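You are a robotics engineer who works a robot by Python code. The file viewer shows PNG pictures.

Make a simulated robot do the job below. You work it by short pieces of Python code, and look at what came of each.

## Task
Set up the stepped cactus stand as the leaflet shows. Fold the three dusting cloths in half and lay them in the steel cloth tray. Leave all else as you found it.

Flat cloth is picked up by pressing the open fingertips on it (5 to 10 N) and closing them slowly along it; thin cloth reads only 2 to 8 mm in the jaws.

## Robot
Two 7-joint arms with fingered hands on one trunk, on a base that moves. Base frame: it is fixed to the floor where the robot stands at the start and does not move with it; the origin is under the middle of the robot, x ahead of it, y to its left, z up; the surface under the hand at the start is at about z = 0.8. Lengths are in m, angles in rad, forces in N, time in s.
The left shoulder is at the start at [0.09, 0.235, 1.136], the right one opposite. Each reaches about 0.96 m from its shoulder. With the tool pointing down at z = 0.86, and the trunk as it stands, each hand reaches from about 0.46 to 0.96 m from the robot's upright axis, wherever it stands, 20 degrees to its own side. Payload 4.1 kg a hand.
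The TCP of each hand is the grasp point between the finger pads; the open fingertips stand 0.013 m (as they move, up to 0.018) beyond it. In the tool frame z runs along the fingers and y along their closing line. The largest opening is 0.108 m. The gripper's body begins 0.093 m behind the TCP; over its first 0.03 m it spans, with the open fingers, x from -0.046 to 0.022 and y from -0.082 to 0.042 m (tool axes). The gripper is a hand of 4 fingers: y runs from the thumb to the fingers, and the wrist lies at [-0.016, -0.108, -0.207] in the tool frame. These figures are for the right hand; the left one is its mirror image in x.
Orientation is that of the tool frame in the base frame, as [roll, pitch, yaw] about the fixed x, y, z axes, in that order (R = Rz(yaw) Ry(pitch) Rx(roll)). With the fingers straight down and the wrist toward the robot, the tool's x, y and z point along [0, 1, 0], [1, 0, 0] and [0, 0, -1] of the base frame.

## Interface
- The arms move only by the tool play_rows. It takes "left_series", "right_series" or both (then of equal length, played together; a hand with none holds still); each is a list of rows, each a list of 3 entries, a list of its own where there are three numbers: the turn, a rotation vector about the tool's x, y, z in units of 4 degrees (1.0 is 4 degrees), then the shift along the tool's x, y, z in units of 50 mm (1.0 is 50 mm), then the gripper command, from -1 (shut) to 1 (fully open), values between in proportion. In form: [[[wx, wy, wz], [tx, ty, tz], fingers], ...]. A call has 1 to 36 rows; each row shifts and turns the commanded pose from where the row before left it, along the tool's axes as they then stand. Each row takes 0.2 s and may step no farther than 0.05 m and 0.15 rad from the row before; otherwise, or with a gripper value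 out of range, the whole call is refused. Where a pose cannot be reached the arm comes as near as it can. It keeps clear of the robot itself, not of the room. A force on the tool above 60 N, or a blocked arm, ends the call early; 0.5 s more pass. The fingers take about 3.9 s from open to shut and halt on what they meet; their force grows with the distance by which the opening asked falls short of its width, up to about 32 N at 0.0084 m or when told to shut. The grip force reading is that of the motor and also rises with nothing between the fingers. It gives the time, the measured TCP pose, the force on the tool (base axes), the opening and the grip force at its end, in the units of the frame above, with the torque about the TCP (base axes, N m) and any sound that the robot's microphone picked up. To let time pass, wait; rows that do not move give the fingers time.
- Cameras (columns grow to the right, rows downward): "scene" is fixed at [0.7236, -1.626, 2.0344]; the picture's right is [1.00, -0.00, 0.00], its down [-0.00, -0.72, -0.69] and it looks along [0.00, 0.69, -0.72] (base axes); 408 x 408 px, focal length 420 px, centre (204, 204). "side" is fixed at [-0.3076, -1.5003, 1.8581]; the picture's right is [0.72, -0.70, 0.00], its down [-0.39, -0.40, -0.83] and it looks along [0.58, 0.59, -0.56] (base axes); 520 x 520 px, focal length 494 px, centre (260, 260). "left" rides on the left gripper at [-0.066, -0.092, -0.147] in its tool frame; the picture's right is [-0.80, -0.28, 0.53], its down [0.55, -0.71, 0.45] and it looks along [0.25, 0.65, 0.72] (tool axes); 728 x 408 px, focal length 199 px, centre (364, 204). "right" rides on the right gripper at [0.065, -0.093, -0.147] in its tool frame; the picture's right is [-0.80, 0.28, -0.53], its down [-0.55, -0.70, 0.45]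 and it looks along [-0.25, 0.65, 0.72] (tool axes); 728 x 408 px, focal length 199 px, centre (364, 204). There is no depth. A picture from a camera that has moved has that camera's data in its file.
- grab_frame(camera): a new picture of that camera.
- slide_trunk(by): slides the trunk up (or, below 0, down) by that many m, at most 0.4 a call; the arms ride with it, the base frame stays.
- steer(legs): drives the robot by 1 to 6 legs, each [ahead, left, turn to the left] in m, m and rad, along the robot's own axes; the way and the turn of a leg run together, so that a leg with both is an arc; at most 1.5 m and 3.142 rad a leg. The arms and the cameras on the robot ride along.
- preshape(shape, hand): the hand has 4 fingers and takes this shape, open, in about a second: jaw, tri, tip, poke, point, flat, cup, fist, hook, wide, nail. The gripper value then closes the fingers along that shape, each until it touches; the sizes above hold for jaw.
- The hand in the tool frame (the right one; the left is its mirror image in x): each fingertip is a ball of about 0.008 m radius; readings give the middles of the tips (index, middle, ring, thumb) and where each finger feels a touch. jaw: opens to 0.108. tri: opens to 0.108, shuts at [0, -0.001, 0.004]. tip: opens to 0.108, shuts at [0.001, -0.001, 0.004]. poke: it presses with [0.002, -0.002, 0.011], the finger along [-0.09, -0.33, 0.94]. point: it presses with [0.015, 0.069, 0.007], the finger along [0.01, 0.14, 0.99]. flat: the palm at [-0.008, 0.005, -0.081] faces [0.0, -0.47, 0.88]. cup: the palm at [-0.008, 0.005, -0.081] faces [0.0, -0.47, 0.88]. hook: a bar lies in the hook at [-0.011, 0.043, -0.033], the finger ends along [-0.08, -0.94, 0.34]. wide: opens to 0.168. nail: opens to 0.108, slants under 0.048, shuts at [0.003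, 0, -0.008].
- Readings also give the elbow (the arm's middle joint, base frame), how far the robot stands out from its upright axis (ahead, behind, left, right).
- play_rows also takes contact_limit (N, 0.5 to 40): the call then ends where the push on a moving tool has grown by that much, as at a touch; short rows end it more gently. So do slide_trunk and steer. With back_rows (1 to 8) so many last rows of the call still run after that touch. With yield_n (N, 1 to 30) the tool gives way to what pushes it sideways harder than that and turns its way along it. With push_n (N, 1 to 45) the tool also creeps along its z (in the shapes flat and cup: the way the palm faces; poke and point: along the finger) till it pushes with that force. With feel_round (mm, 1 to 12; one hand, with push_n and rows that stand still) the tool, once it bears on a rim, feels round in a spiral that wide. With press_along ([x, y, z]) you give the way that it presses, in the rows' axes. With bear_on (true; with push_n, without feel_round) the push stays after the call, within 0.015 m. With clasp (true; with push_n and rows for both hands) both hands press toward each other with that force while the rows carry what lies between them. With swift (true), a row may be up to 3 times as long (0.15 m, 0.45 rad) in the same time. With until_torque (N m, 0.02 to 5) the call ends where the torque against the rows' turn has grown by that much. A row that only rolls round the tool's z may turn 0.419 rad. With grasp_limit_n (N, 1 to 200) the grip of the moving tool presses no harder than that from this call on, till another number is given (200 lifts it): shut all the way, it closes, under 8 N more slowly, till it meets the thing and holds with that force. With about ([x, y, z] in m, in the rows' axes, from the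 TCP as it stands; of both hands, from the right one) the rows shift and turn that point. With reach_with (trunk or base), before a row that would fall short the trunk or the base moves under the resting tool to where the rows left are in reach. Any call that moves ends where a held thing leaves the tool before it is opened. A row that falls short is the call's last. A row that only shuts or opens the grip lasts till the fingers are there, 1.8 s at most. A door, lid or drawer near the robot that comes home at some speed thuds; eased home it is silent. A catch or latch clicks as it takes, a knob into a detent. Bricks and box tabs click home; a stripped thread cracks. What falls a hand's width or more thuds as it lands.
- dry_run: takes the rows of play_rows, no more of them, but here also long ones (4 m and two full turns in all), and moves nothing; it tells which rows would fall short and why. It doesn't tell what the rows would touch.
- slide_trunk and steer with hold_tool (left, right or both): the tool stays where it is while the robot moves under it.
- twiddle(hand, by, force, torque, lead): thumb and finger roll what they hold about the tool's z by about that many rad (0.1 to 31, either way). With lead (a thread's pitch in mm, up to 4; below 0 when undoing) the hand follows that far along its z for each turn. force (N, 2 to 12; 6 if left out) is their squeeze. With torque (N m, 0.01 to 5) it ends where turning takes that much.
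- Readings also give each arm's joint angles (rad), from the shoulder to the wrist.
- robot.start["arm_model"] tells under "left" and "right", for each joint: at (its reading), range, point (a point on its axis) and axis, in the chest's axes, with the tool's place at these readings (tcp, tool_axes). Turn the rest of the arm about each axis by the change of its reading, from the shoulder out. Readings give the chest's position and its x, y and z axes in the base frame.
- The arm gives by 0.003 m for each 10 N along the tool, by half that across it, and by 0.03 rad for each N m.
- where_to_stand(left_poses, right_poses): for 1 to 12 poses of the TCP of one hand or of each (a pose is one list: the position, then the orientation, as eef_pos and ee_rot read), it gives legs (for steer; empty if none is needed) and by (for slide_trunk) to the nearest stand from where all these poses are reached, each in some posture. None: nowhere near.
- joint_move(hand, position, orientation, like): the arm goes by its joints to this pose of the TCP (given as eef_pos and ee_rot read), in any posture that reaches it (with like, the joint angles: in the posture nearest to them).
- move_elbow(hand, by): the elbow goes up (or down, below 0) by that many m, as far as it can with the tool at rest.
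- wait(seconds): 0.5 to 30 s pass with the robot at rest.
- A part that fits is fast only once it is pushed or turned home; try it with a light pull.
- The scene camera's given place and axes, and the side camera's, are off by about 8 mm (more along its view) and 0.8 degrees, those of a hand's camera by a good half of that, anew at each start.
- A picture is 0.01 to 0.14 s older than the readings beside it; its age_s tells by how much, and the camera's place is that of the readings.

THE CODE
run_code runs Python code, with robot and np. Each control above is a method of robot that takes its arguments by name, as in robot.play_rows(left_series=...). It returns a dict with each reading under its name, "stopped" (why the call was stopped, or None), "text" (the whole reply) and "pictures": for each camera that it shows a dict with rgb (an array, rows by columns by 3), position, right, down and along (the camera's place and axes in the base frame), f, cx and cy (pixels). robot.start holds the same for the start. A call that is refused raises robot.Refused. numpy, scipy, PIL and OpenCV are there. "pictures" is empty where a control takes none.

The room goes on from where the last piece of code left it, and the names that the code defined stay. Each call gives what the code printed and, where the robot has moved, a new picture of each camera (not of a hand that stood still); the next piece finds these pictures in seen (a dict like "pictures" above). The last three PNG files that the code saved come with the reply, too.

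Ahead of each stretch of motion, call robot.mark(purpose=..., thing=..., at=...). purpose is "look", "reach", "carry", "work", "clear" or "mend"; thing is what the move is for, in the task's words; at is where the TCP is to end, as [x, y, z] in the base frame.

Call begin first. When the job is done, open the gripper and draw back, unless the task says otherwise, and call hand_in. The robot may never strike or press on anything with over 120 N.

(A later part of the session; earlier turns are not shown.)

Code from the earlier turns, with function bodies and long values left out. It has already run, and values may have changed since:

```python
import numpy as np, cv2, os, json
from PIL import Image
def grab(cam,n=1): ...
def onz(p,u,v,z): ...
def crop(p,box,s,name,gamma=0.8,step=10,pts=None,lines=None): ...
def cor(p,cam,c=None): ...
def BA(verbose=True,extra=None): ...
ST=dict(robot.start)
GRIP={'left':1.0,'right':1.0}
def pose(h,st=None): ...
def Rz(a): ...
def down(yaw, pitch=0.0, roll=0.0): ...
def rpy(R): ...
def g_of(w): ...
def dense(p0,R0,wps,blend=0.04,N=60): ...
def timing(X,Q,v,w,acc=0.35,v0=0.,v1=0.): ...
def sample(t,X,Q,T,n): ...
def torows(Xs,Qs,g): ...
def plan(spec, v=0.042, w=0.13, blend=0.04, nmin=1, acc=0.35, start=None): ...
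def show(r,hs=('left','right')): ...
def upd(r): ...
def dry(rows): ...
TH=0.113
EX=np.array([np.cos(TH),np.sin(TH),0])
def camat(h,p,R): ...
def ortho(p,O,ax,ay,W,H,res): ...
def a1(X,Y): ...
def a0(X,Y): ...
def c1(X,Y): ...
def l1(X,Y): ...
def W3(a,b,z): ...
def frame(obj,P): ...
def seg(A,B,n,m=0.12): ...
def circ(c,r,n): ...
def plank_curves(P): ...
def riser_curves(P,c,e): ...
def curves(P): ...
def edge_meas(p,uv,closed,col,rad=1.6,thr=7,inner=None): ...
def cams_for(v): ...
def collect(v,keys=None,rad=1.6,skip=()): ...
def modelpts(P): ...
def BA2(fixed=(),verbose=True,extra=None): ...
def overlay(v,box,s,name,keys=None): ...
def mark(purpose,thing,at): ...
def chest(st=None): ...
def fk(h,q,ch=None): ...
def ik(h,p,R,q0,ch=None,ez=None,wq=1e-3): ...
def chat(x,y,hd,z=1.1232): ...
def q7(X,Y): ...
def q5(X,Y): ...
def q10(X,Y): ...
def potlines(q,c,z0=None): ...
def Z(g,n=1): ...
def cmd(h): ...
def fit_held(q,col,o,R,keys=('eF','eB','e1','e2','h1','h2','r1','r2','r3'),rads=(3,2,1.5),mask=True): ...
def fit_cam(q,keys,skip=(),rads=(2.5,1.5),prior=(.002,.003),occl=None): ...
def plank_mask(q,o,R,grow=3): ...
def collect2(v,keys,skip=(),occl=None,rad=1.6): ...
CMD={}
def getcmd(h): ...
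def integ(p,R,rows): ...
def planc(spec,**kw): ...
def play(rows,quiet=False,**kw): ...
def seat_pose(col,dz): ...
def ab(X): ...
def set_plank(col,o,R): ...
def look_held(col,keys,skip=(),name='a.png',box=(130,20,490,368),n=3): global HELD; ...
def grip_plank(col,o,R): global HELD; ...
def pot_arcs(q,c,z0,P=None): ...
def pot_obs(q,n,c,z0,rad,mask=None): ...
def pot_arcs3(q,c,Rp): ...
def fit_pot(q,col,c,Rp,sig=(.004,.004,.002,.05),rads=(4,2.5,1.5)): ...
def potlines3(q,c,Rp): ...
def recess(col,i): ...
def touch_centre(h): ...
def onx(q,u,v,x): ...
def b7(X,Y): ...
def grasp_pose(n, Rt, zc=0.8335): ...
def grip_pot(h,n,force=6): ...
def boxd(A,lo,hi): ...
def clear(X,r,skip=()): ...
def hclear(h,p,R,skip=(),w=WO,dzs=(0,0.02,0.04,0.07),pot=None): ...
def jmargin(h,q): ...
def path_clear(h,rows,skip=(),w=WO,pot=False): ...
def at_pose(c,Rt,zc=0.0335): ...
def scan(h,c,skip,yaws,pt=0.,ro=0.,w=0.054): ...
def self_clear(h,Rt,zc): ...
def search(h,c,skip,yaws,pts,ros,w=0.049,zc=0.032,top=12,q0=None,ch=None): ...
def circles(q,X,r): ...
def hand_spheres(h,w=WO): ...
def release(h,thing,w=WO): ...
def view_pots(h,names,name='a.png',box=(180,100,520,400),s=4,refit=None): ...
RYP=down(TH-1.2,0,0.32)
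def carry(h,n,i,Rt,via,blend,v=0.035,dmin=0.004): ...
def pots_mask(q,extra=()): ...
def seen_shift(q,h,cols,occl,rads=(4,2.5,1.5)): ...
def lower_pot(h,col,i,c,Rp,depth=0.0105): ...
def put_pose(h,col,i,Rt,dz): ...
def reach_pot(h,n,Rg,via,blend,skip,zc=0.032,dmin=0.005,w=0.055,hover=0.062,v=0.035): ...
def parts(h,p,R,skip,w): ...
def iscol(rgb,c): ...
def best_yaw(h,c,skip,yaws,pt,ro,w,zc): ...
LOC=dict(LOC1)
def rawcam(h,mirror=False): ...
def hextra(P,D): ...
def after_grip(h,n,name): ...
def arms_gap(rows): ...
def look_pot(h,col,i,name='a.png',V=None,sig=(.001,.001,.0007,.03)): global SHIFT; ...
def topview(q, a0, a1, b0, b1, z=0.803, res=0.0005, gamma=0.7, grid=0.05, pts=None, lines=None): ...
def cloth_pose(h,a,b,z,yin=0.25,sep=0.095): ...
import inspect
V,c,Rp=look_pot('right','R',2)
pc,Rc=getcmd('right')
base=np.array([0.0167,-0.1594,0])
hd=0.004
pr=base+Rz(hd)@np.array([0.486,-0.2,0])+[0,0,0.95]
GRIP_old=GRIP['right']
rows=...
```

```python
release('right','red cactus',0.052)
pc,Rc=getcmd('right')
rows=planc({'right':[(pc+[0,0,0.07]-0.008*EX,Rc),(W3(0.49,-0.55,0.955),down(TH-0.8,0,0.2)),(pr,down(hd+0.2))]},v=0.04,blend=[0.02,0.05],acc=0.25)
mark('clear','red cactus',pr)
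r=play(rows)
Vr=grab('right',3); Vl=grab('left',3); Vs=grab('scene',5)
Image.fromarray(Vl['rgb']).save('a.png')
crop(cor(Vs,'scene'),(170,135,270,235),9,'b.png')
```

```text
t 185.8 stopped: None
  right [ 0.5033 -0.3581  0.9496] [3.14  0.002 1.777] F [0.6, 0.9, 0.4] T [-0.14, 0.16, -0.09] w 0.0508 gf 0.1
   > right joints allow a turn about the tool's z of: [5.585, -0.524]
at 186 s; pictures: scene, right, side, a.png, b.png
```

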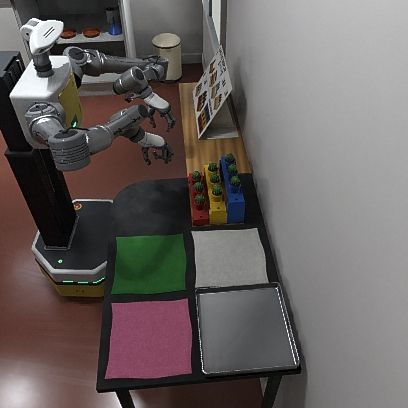

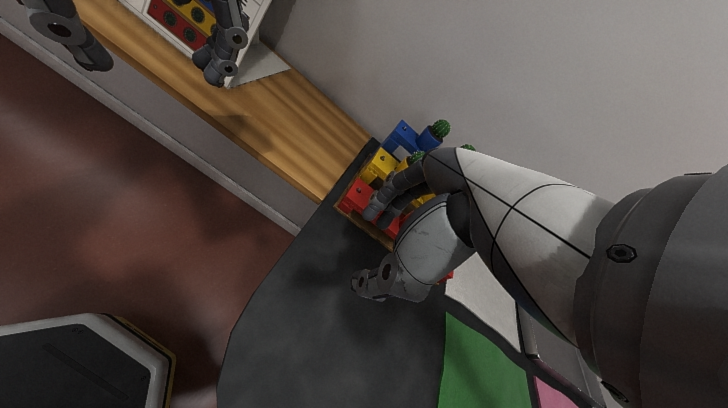

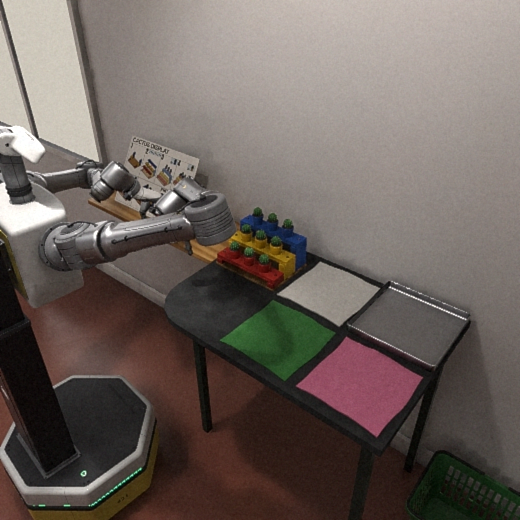

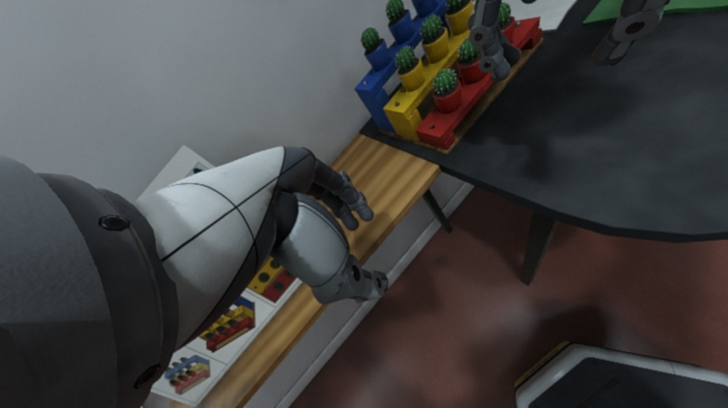

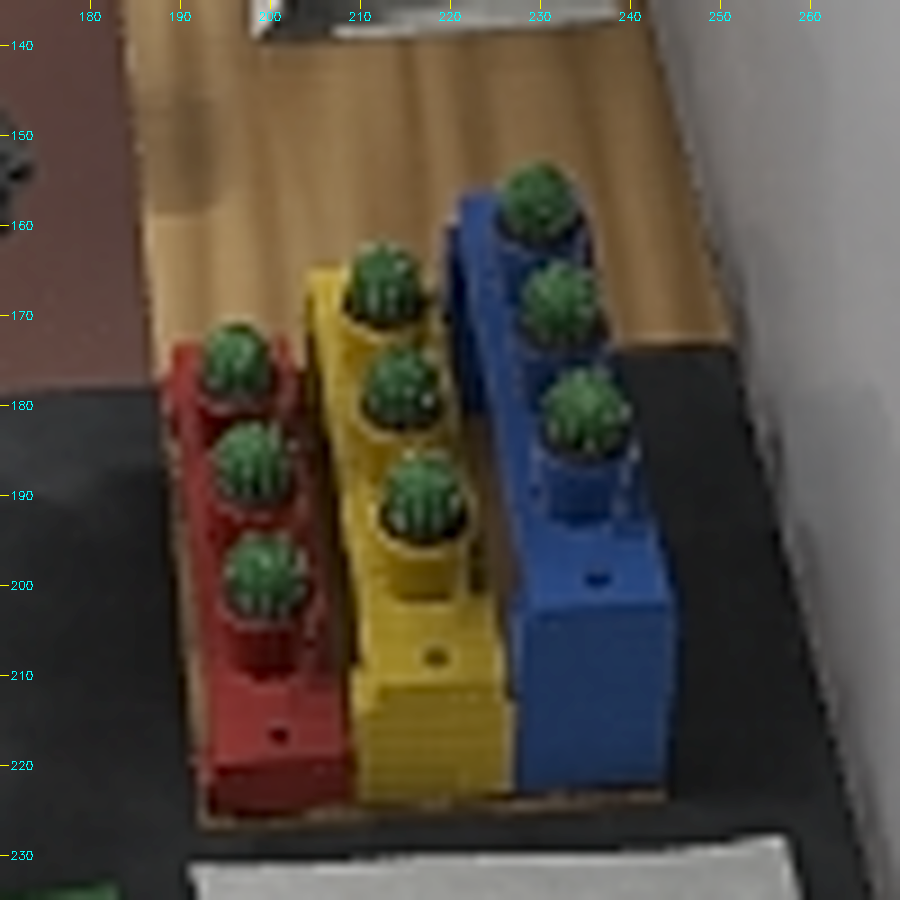

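```python
q=cor(Vl,'left')
crop(q,(345,0,555,160),6,'a.png',step=20,lines=sum([potlines3(q,LOC[n],np.eye(3)) for n in LOC],[]),gamma=0.6)
for n in ['R3','R2','Y3','Y2','B3']:
    try:
        c,Rp,k,e,M=fit_pot(q,n[0],LOC[n],np.eye(3),sig=(.001,.001,.004,.03),rads=(3,2,1.5)); print(n,(ab(c)-ab(LOC[n]))*1000,Rp[:,2],k,round(e,2))
    except Exception as ex: print(n,ex)
for ba,bb in [(-0.07,-0.98),(-0.07,-0.95),(-0.05,-0.97),(-0.09,-0.97)]:
    B=W3(ba,bb,0); ch=chat(B[0],B[1],TH); print('base',ba,bb)
    for h in('left','right'):
        s=1 if h=='left' else -1
        qq=np.array(ST[h+'_joint angles']); out=[]
        for (a,b,z,pt) in [(0.416,-1.083,0.815,0),(0.45,-1.083,0.95,0),(0.78,-1.088,0.95,0.2),(0.72,-1.088,0.83,0.5),(0.416,-0.8,0.9,0),(0.416,-0.8,0.815,0),(0.46,-0.82,0.95,0),(0.7,-1.088,0.95,0.2),(0.61,-1.088,0.83,0.5),(0.702,-0.81,0.9,0),(0.702,-0.81,0.815,0),(0.702,-0.83,0.96,0)]:
            qq,e,J=ik(h,W3(a,b+s*0.095,z),down(TH-s*0.15,pt),qq,ch=ch); out.append((round(e*1000),round(float(np.min(jmargin(h,qq))),2)))
        print(h,out)
```

```text
R3 [-0.3 -0.1  1.1] [-0.0252 -0.0147  0.9996] 25 0.26
R2 [0.5 1.  0.3] [-0.0044  0.0007  1.    ] 17 0.2
Y3 [-0.5 -0.6  0. ] [-0.0078 -0.0042  1.    ] 29 0.11
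Y2 [-0.2  0.  -0.7] [-0.0076 -0.0197  0.9998] 27 0.15
B3 [-0.1 -1.1  2.6] [-0.0852  0.0376  0.9957] 30 0.19
base -0.07 -0.98
left [(0, 0.22), (0, 0.12), (0, 0.81), (0, 0.83), (7, 0.0), (0, 0.06), (0, 0.0), (0, 0.53), (0, 0.67), (0, 0.55), (0, 0.71), (0, 0.45)]
right [(0, 0.22), (0, 0.32), (0, 0.34), (0, 0.11), (0, 0.24), (0, 0.34), (0, 0.28), (0, 0.47), (0, 0.02), (0, 0.3), (0, 0.25), (0, 0.36)]
base -0.07 -0.95
left [(0, 0.23), (0, 0.1), (0, 0.74), (0, 0.77), (11, 0.0), (0, 0.05), (0, 0.0), (0, 0.55), (0, 0.66), (0, 0.57), (0, 0.72), (0, 0.46)]
right [(0, 0.23), (0, 0.32), (0, 0.26), (0, 0.16), (0, 0.24), (0, 0.34), (0, 0.29), (0, 0.4), (0, 0.07), (0, 0.32), (0, 0.26), (0, 0.38)]
base -0.05 -0.97
left [(0, 0.19), (0, 0.06), (0, 0.82), (0, 0.83), (25, 0.0), (0, 0.01), (0, 0.0), (0, 0.49), (0, 0.69), (0, 0.55), (0, 0.7), (0, 0.44)]
right [(0, 0.16), (0, 0.25), (0, 0.41), (0, 0.08), (0, 0.21), (0, 0.31), (0, 0.27), (0, 0.52), (0, 0.0), (0, 0.34), (0, 0.28), (0, 0.4)]
base -0.09 -0.97
left [(0, 0.28), (0, 0.16), (0, 0.74), (0, 0.78), (0, 0.0), (0, 0.09), (0, 0.11), (0, 0.65), (0, 0.77), (0, 0.69), (0, 0.83), (0, 0.59)]
right [(0, 0.29), (0, 0.38), (0, 0.21), (0, 0.17), (0, 0.26), (0, 0.36), (0, 0.3), (0, 0.38), (0, 0.06), (0, 0.28), (0, 0.22), (0, 0.33)]
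at 186 s; pictures: a.png
```

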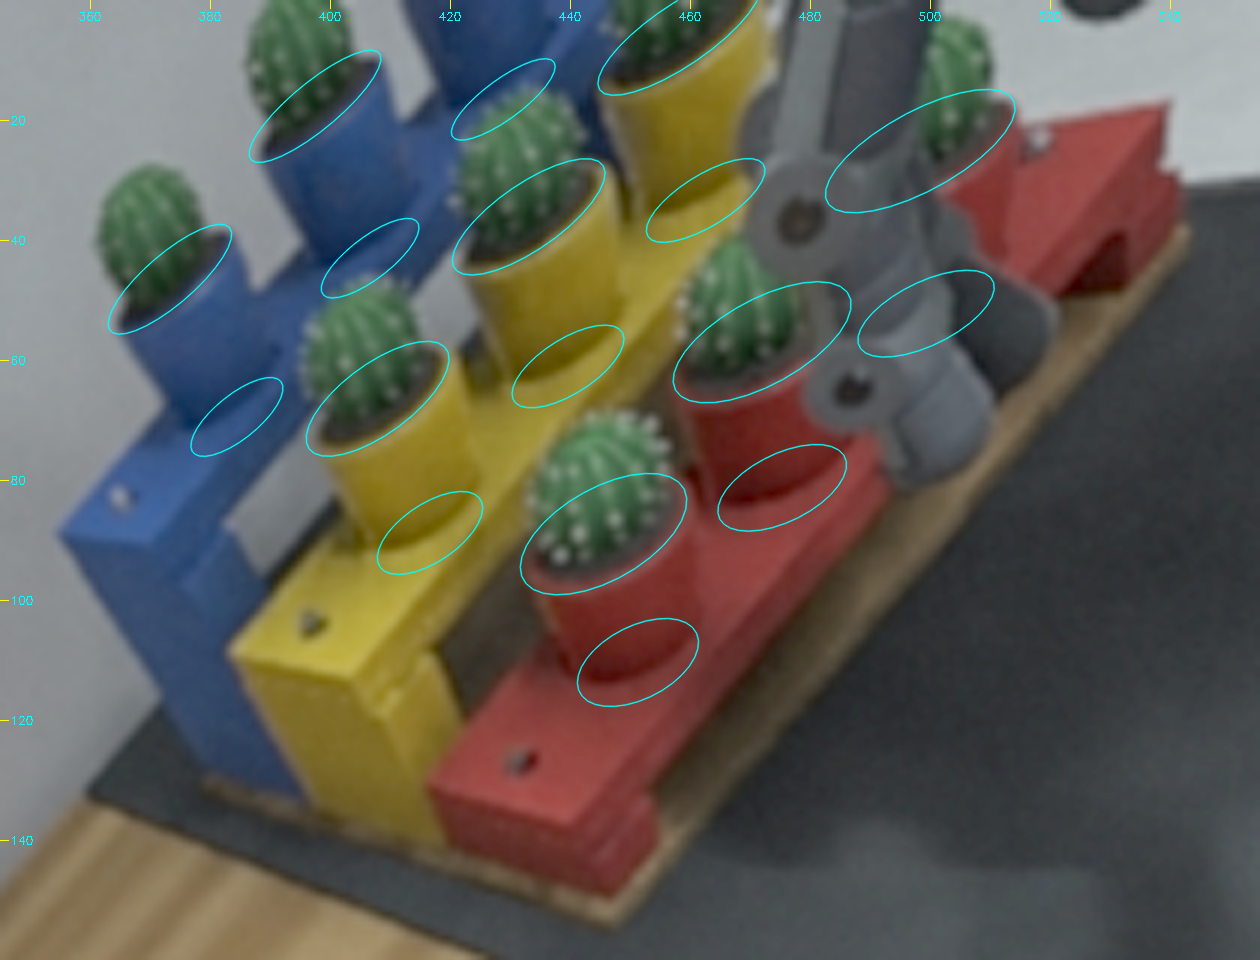

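```python
x,y,hd=ST['robot x, y, heading']
B=W3(-0.09,-0.975,0); th=TH-hd
d=Rz(-(hd+th/2))@(B-[x,y,0])/np.sinc(th/2/np.pi)
print(d,th)
mark('reach','pink dusting cloth',W3(0.40,-1.17,0.95))
r=upd(robot.steer(legs=[[float(d[0]),float(d[1]),float(th)]])); CMD.clear()
print(r['stopped'],ST['robot x, y, heading'],ab(np.array(ST['robot x, y, heading'])*[1,1,0]),ST['chest position'])
for h in('left','right'): print(h,ab(pose(h)[0]),ST[h+'_ee_rot'],ST[h+'_joint angles'])
```

```text
[-0.0441 -0.8188  0.    ] 0.109
None [0.0205, -0.9781, 0.105] [-0.0899 -0.9742  0.    ] [0.023, -0.9807, 1.1248]
left [ 0.3888 -0.9544  0.9498] [-3.14, 0.0, 1.431] [1.138, 0.661, -1.047, 2.519, 0.792, -1.894, 1.553]
right [ 0.3926 -1.1786  0.9499] [3.14, 0.002, 1.885] [1.747, 1.4, -1.639, 2.332, -1.995, 1.019, -1.866]
at 190 s; pictures: scene, right, left, side
```

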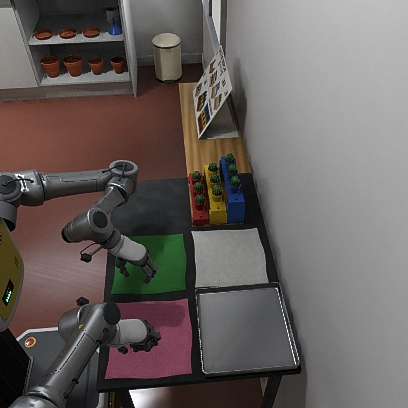

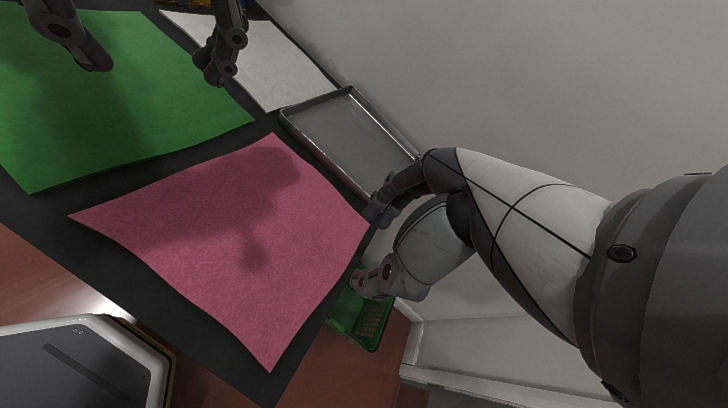

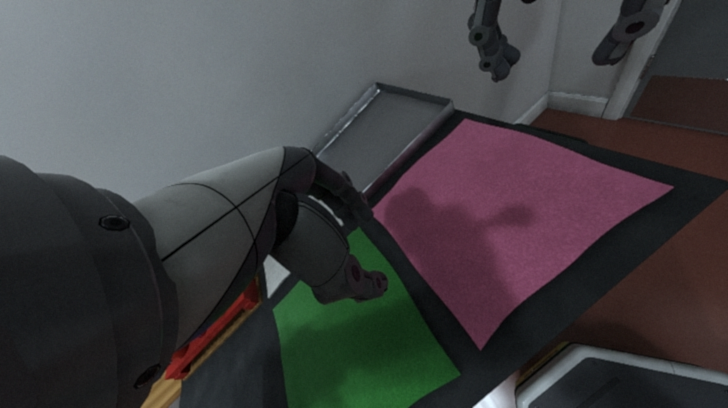

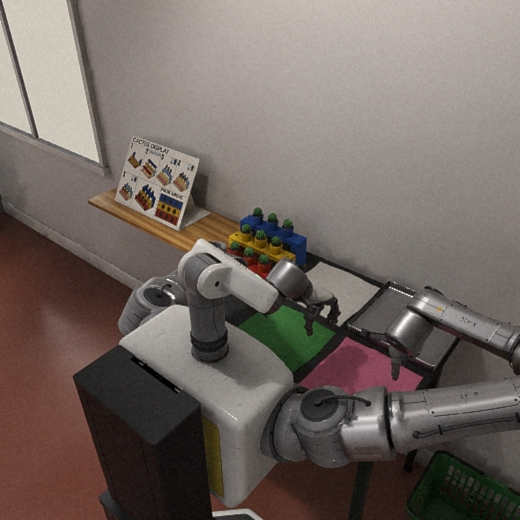

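```python
Vr=grab('right',4); Vl=grab('left',4); Vs=grab('scene',5)
qr,ql,qs=cor(Vr,'right'),cor(Vl,'left'),cor(Vs,'scene')
ims=[topview(q,0.24,0.88,-1.27,-0.9,res=0.0007) for q in(ql,qr,qs)]
Image.fromarray(np.hstack(ims)).save('a.png')
# corners by triangulation
for nm,ul,ur in [('near-left',(481,351),(67,215)),('near-right',(674,186),(271,374)),('far-right',(463,119),(372,222))]:
    print(nm,ab(onz(ql,*ul,0.803)),ab(onz(qr,*ur,0.803)))
print('far-left',ab(onz(qr,271,131,0.803)))
crop(qr,(230,70,440,250),6,'b.png',step=20)
crop(ql,(290,60,500,230),6,'c.png',step=20)
```

```text
near-left [ 0.2874 -0.9519  0.803 ] [ 0.2872 -0.9495  0.803 ]
near-right [ 0.2838 -1.2037  0.803 ] [ 0.2828 -1.2043  0.803 ]
far-right [ 0.5398 -1.2085  0.803 ] [ 0.5447 -1.2094  0.803 ]
far-left [ 0.5419 -0.9541  0.803 ]
at 190 s; pictures: a.png, b.png, c.png
```

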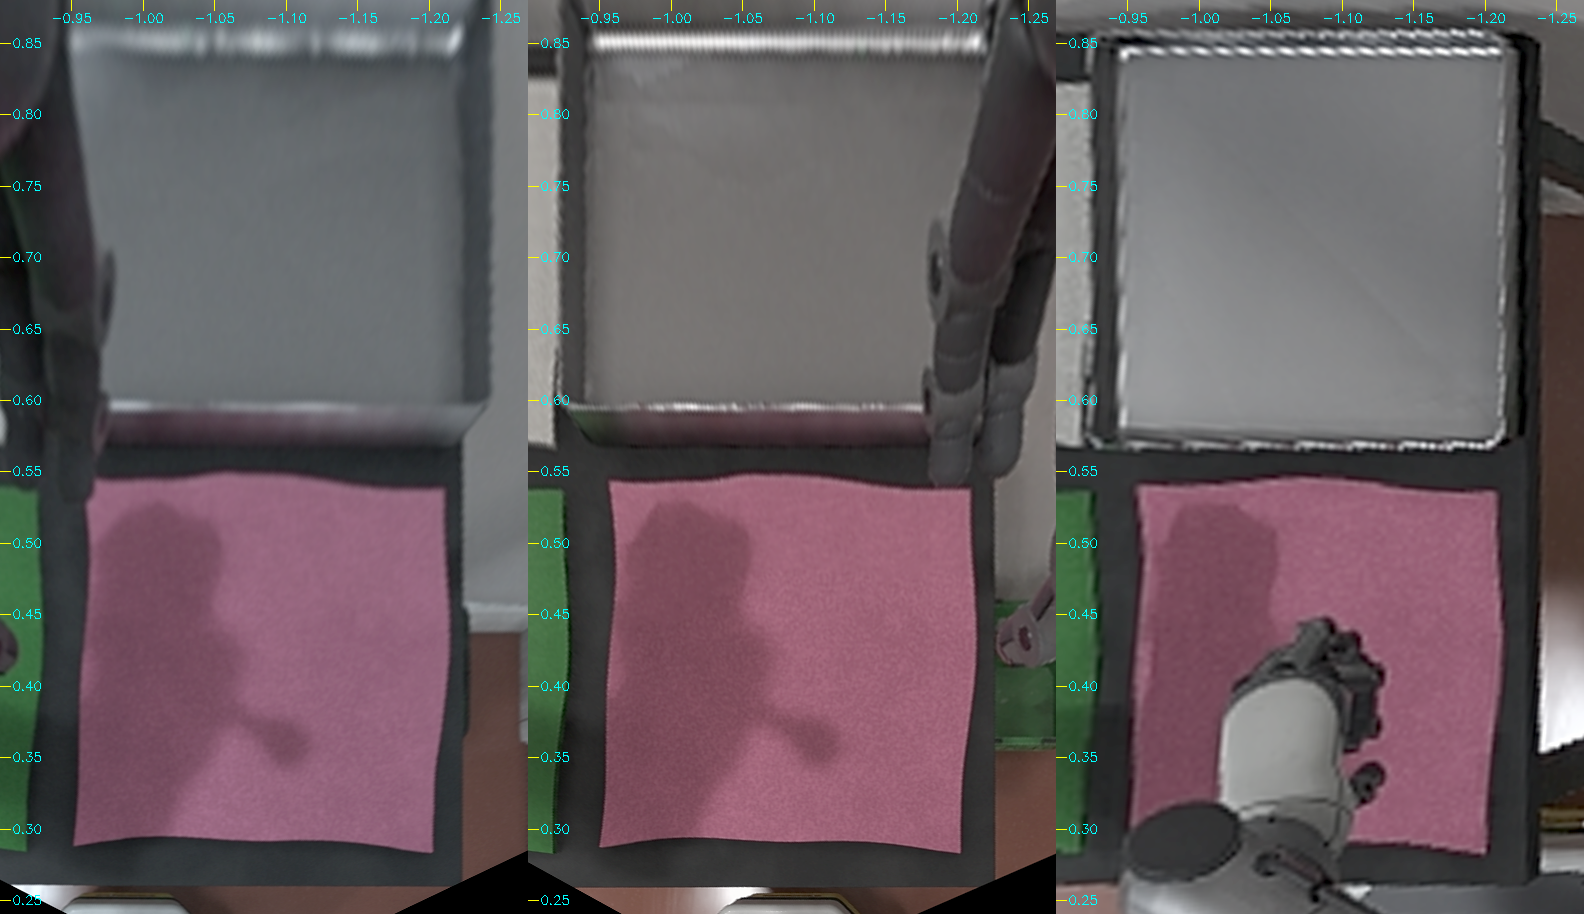

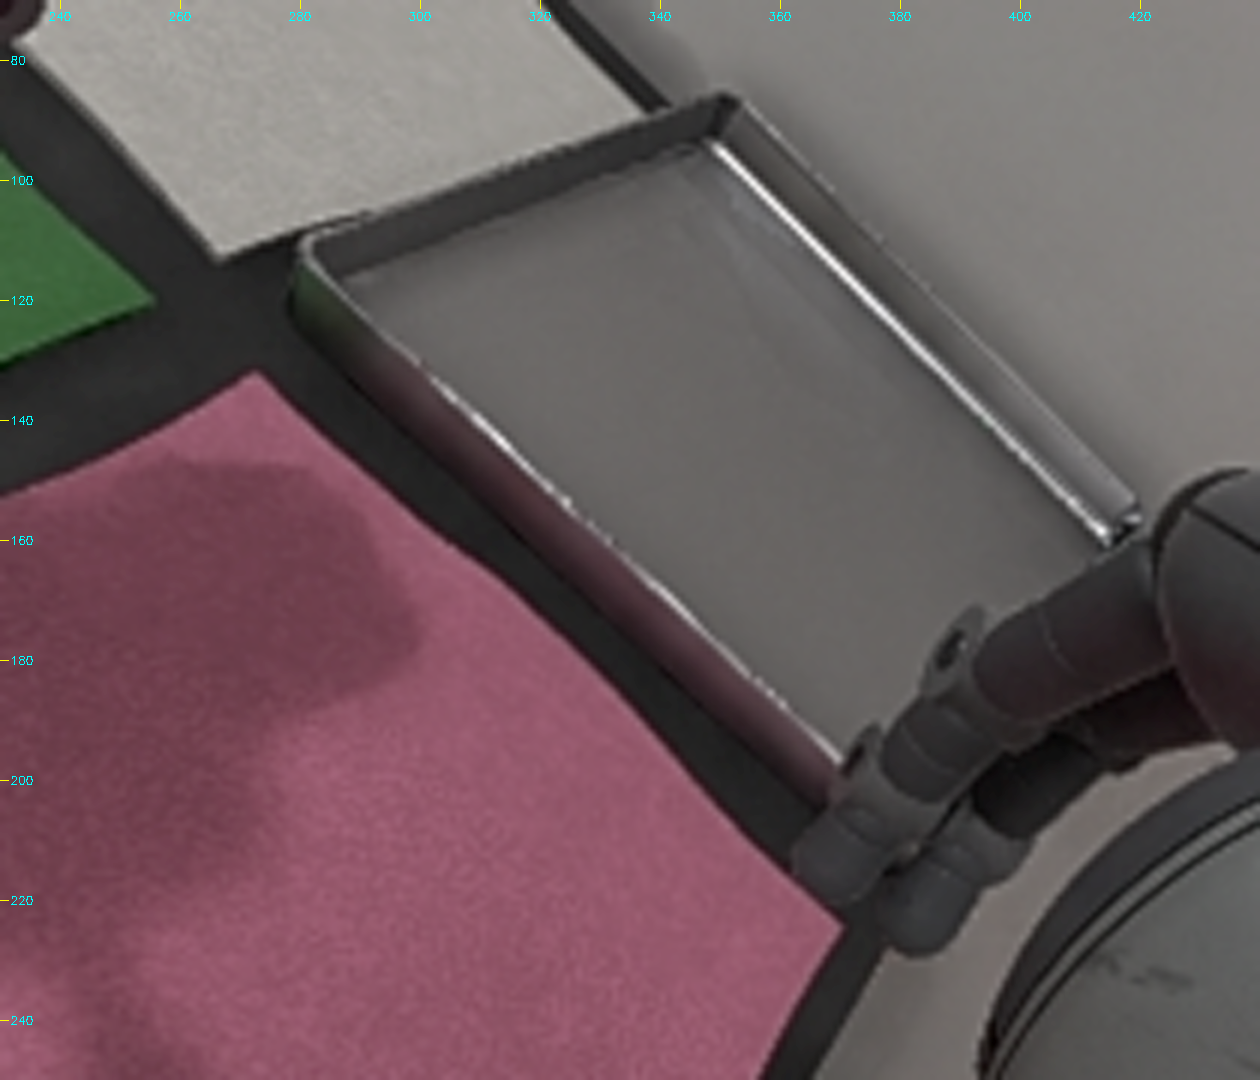

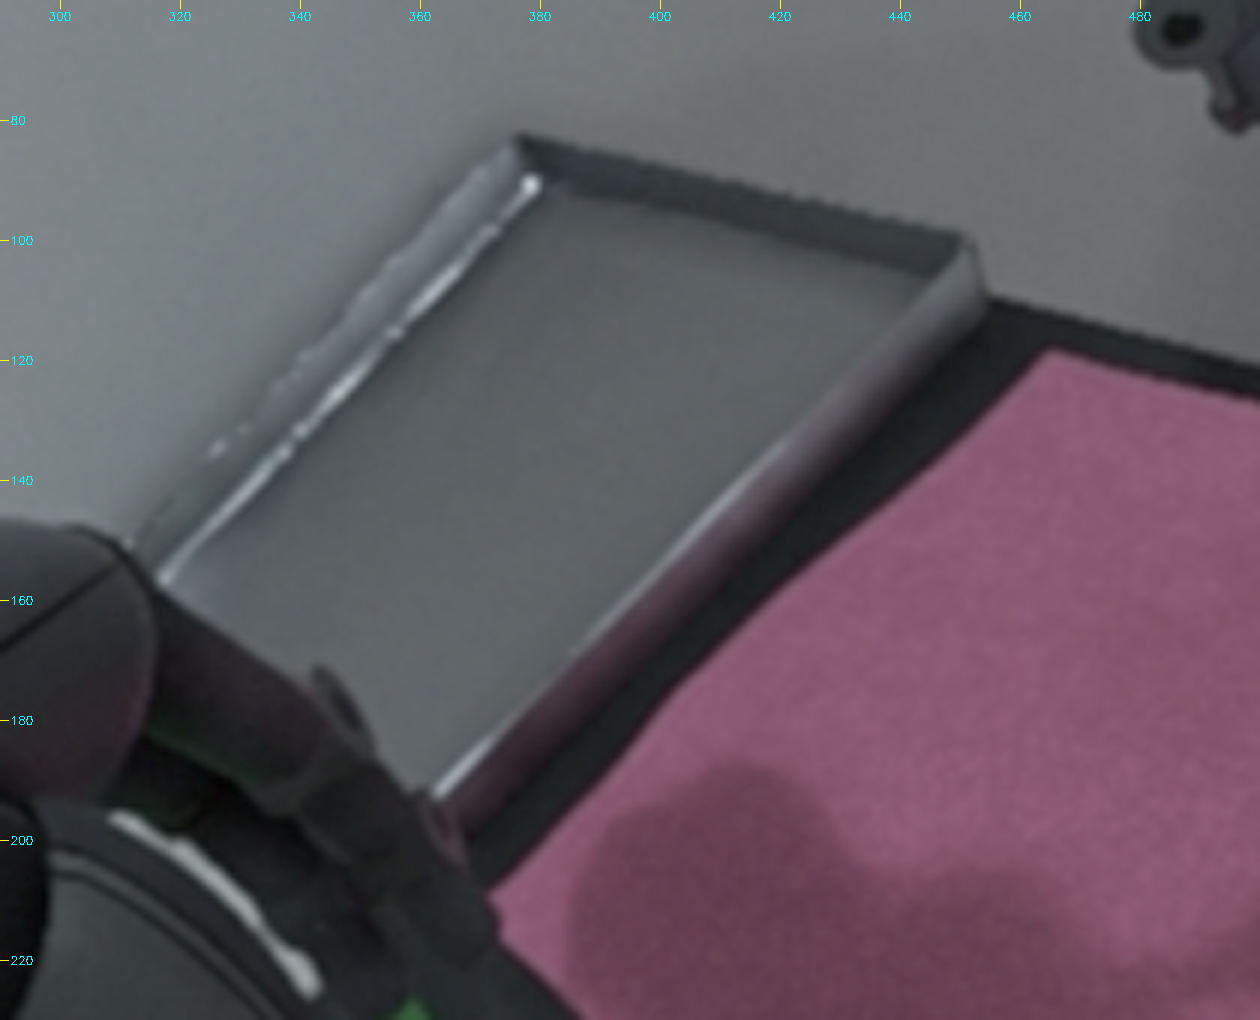

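```python
YIN=0.12; SEP=0.095
def CP(h,a,b,z,pt=0.015,yin=None,sep=None):
    s=1 if h=='left' else -1
    return W3(a,b+s*(SEP if sep is None else sep),z),down(TH-s*(YIN if yin is None else yin),pt)
HS=('left','right')
AM_={'left':0.416,'right':0.413}
rows=planc({h:[CP(h,AM_[h],-1.081,0.86),CP(h,AM_[h],-1.081,0.819)] for h in HS},v=0.035,blend=0.03,acc=0.25)
print(len(rows['left_series'])); arms_gap(rows); dry(rows)
rows2=planc({h:[CP(h,AM_[h],-1.081,0.86),CP(h,AM_[h],-1.081,0.815),CP(h,0.43,-1.081,0.95),CP(h,0.8,-1.081,0.95,0.3),CP(h,0.70,-1.081,0.83,0.5)] for h in HS},v=0.048,blend=0.01,acc=1)
print(len(rows2['left_series'])); arms_gap(rows2); dry(rows2)
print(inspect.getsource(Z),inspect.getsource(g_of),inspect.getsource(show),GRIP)
```

```text
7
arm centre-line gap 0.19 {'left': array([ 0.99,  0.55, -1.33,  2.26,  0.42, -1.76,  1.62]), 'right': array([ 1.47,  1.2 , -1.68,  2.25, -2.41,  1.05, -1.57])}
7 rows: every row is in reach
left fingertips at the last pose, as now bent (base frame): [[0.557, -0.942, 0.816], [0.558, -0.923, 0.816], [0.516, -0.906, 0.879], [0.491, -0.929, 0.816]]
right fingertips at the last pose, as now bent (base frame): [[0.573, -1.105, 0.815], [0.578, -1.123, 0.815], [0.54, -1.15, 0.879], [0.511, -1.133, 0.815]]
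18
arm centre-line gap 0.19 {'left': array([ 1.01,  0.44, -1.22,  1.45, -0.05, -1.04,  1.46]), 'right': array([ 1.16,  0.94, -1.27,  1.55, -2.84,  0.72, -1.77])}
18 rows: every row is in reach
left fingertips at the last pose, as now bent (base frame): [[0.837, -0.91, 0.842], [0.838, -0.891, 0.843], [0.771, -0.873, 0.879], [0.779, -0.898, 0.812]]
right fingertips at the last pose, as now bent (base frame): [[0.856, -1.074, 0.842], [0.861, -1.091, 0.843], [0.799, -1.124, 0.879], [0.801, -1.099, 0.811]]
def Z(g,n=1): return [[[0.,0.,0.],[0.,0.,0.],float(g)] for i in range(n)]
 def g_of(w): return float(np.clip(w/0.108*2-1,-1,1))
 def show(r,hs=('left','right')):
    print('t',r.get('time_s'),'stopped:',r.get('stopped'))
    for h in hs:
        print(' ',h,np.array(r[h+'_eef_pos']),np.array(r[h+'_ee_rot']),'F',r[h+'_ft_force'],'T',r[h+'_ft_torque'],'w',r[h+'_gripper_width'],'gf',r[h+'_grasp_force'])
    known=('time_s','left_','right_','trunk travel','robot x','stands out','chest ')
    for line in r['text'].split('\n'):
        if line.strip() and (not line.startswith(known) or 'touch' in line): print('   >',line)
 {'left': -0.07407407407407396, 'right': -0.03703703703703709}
at 190 s; pictures: scene, side
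```

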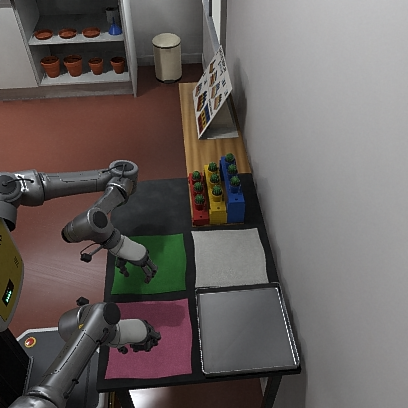

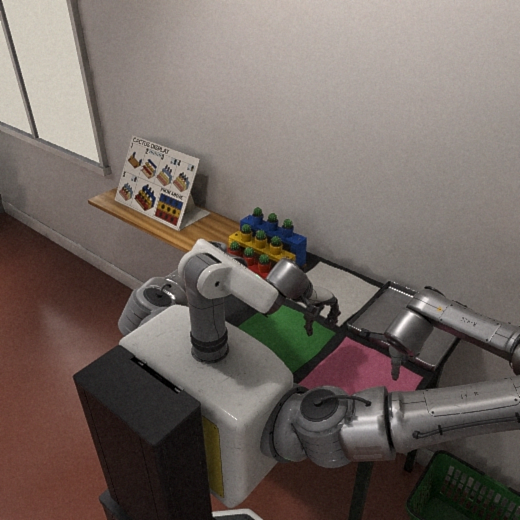

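```python
def still(n,g=None): return {h+'_series':Z(GRIP[h] if g is None else g,n) for h in HS}
mark('reach','pink dusting cloth',CP('right',0.413,-1.081,0.815)[0])
r=play(rows)
r=play(still(5),push_n=7,grasp_limit_n=20)
print({k:v for k,v in r.items() if 'mean' in k or 'push' in k})
```

```text
t 192.0 stopped: None
  left [ 0.5245 -0.9318  0.8194] [3.129 0.    1.564] F [-0.5, 0.0, -1.3] T [-0.05, -0.25, -0.02] w 0.0502 gf 0.1
  right [ 0.5428 -1.122   0.8185] [3.128 0.    1.805] F [0.8, 0.5, 2.4] T [-0.08, 0.44, -0.1] w 0.051 gf 0.0
   > left joints allow a turn about the tool's z of: [4.712, -1.047]
   > right joints allow a turn about the tool's z of: [5.411, -0.873]
t 193.3 stopped: None
  left [ 0.5248 -0.9319  0.8149] [3.126 0.002 1.566] F [-2.3, -0.9, 8.3] T [-0.01, -0.31, 0.09] w 0.0504 gf 0.0
  right [ 0.5423 -1.1218  0.8155] [3.126 0.    1.805] F [0.7, 0.9, 3.4] T [-0.18, 0.18, -0.14] w 0.0526 gf 0.2
   > left joints allow a turn about the tool's z of: [4.712, -1.047]
   > right joints allow a turn about the tool's z of: [5.411, -0.698]
{'left_mean force': [-1.18, -0.55, 3.89], 'right_mean force': [0.46, 0.77, 2.43]}
at 193 s; pictures: scene, right, left, side
```

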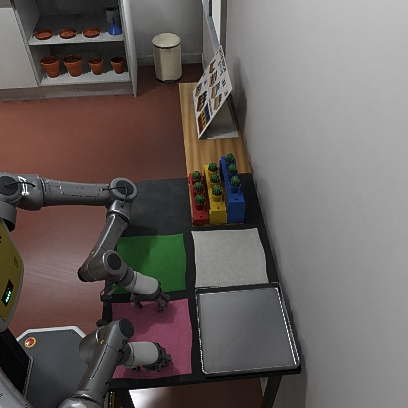

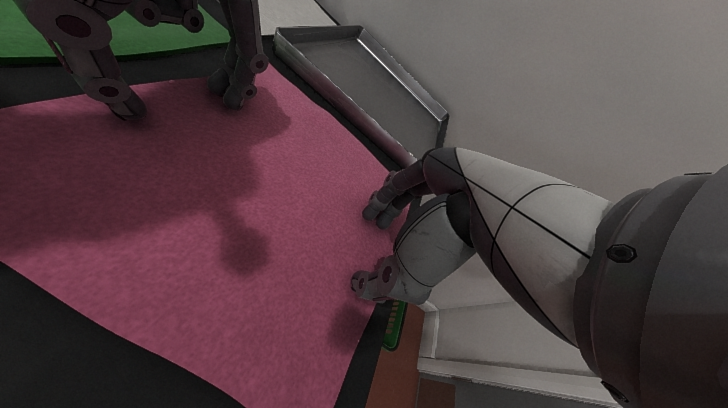

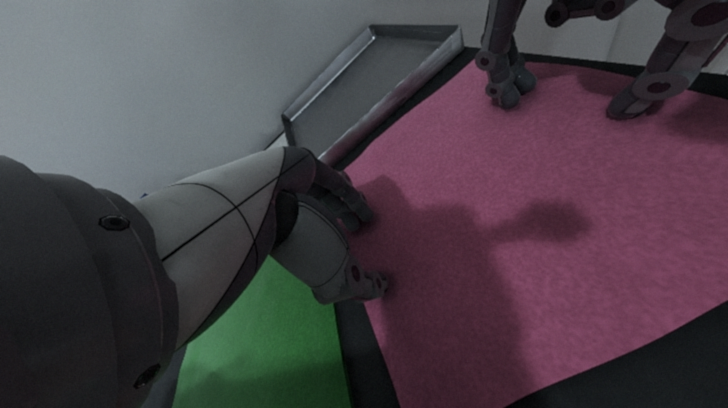

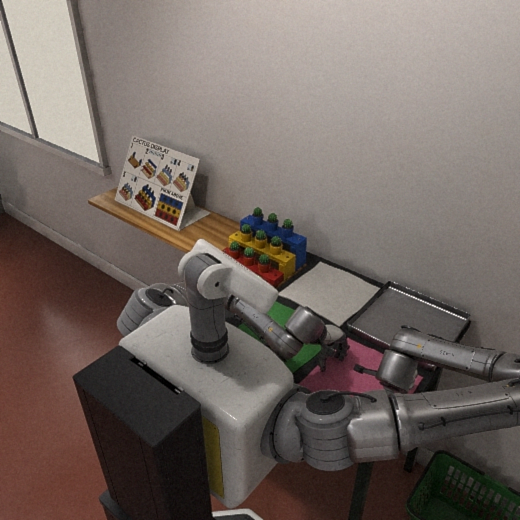

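```python
mark('work','pink dusting cloth',CP('right',0.413,-1.081,0.814)[0])
r=play({'right_series':Z(GRIP['right'],4)},push_n=7.5)
show(r,['left'])
if r['right_ft_force'][2]>6 and r['left_ft_force'][2]>5:
    rows={h+'_series':[[[0,0,0],[0,0,0],g] for g in list(np.linspace(GRIP[h],g_of(0.014),9)[1:])+[-1]*5] for h in HS}
    r=play(rows,push_n=7)
    print(r['left_fingertips'],r['right_fingertips'])
```

```text
t 194.3 stopped: None
  right [ 0.5428 -1.1214  0.8153] [3.128 0.002 1.806] F [1.0, 0.6, 8.2] T [-0.35, 0.2, -0.03] w 0.0517 gf 0.1
   > right joints allow a turn about the tool's z of: [5.411, -0.698]
t 194.3 stopped: None
  left [ 0.5245 -0.9318  0.8147] [3.122 0.    1.567] F [-2.6, -0.3, 7.4] T [0.01, -0.39, 0.04] w 0.0508 gf 0.1
   > right joints allow a turn about the tool's z of: [5.411, -0.698]
t 199.8 stopped: None
  left [ 0.5267 -0.9319  0.8144] [3.117 0.004 1.567] F [4.1, 0.5, 8.4] T [-0.15, -0.31, -0.08] w 0.0108 gf 19.4
  right [ 0.5445 -1.1203  0.8145] [ 3.121 -0.002  1.805] F [3.8, 2.9, 7.4] T [-0.02, 0.13, -0.14] w 0.0108 gf 20.1
   > left joints allow a turn about the tool's z of: [4.712, -1.047]
   > right joints allow a turn about the tool's z of: [5.411, -0.698]
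[[-0.0097, 0.0127, 0.0042], [0.0092, 0.0134, 0.0031], [0.0276, -0.0044, -0.0718], [-0.0028, -0.0062, 0.0019]] [[0.0085, 0.0143, 0.0041], [-0.0089, 0.0121, 0.0032], [-0.0274, -0.0043, -0.0706], [0.0028, -0.0043, 0.0011]]
at 200 s; pictures: scene, right, left, side
```

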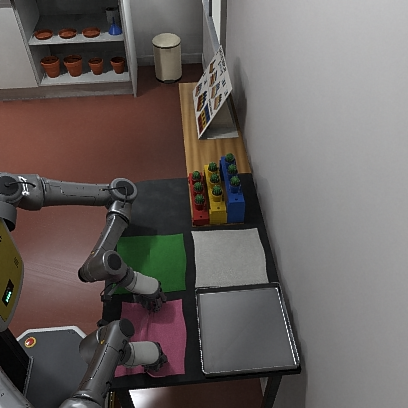

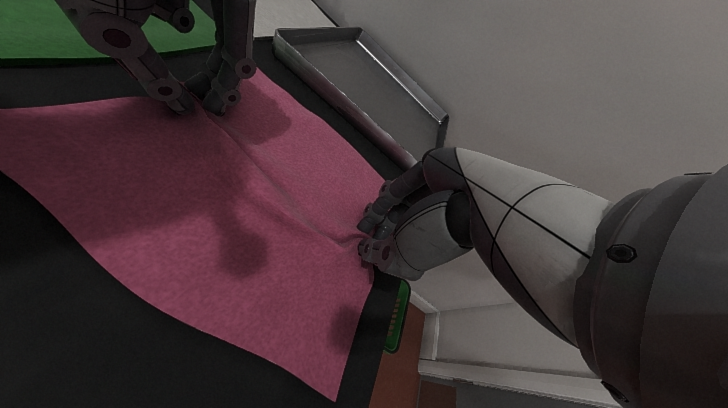

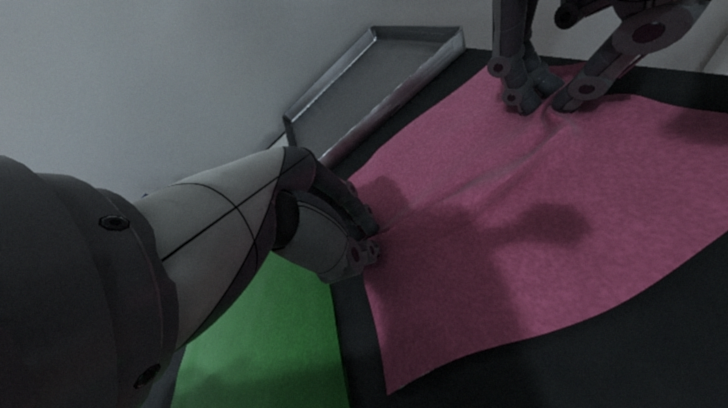

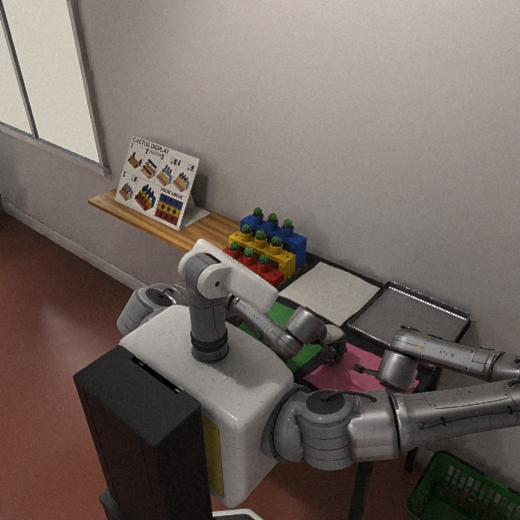

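```python
Vr=grab('right',4); Vl=grab('left',4); Vs=grab('scene',5)
qr,ql,qs=cor(Vr,'right'),cor(Vl,'left'),cor(Vs,'scene')
ims=[topview(q,0.24,0.60,-1.25,-0.92,res=0.0006,pts=[ab(pose(h)[0])[:2] for h in HS]) for q in(ql,qr,qs)]
Image.fromarray(np.hstack(ims)).save('a.png')
crop(qr,(120,30,300,150),7,'b.png',step=20)
crop(ql,(470,30,650,150),7,'c.png',step=20)
for h in HS: print(ab(pose(h)[0]),ab(getcmd(h)[0]))
```

```text
[ 0.4183 -0.9853  0.8144] [ 0.4162 -0.9857  0.8098]
[ 0.4147 -1.1746  0.8145] [ 0.413  -1.1759  0.8109]
at 200 s; pictures: scene, side, a.png, b.png, c.png
```

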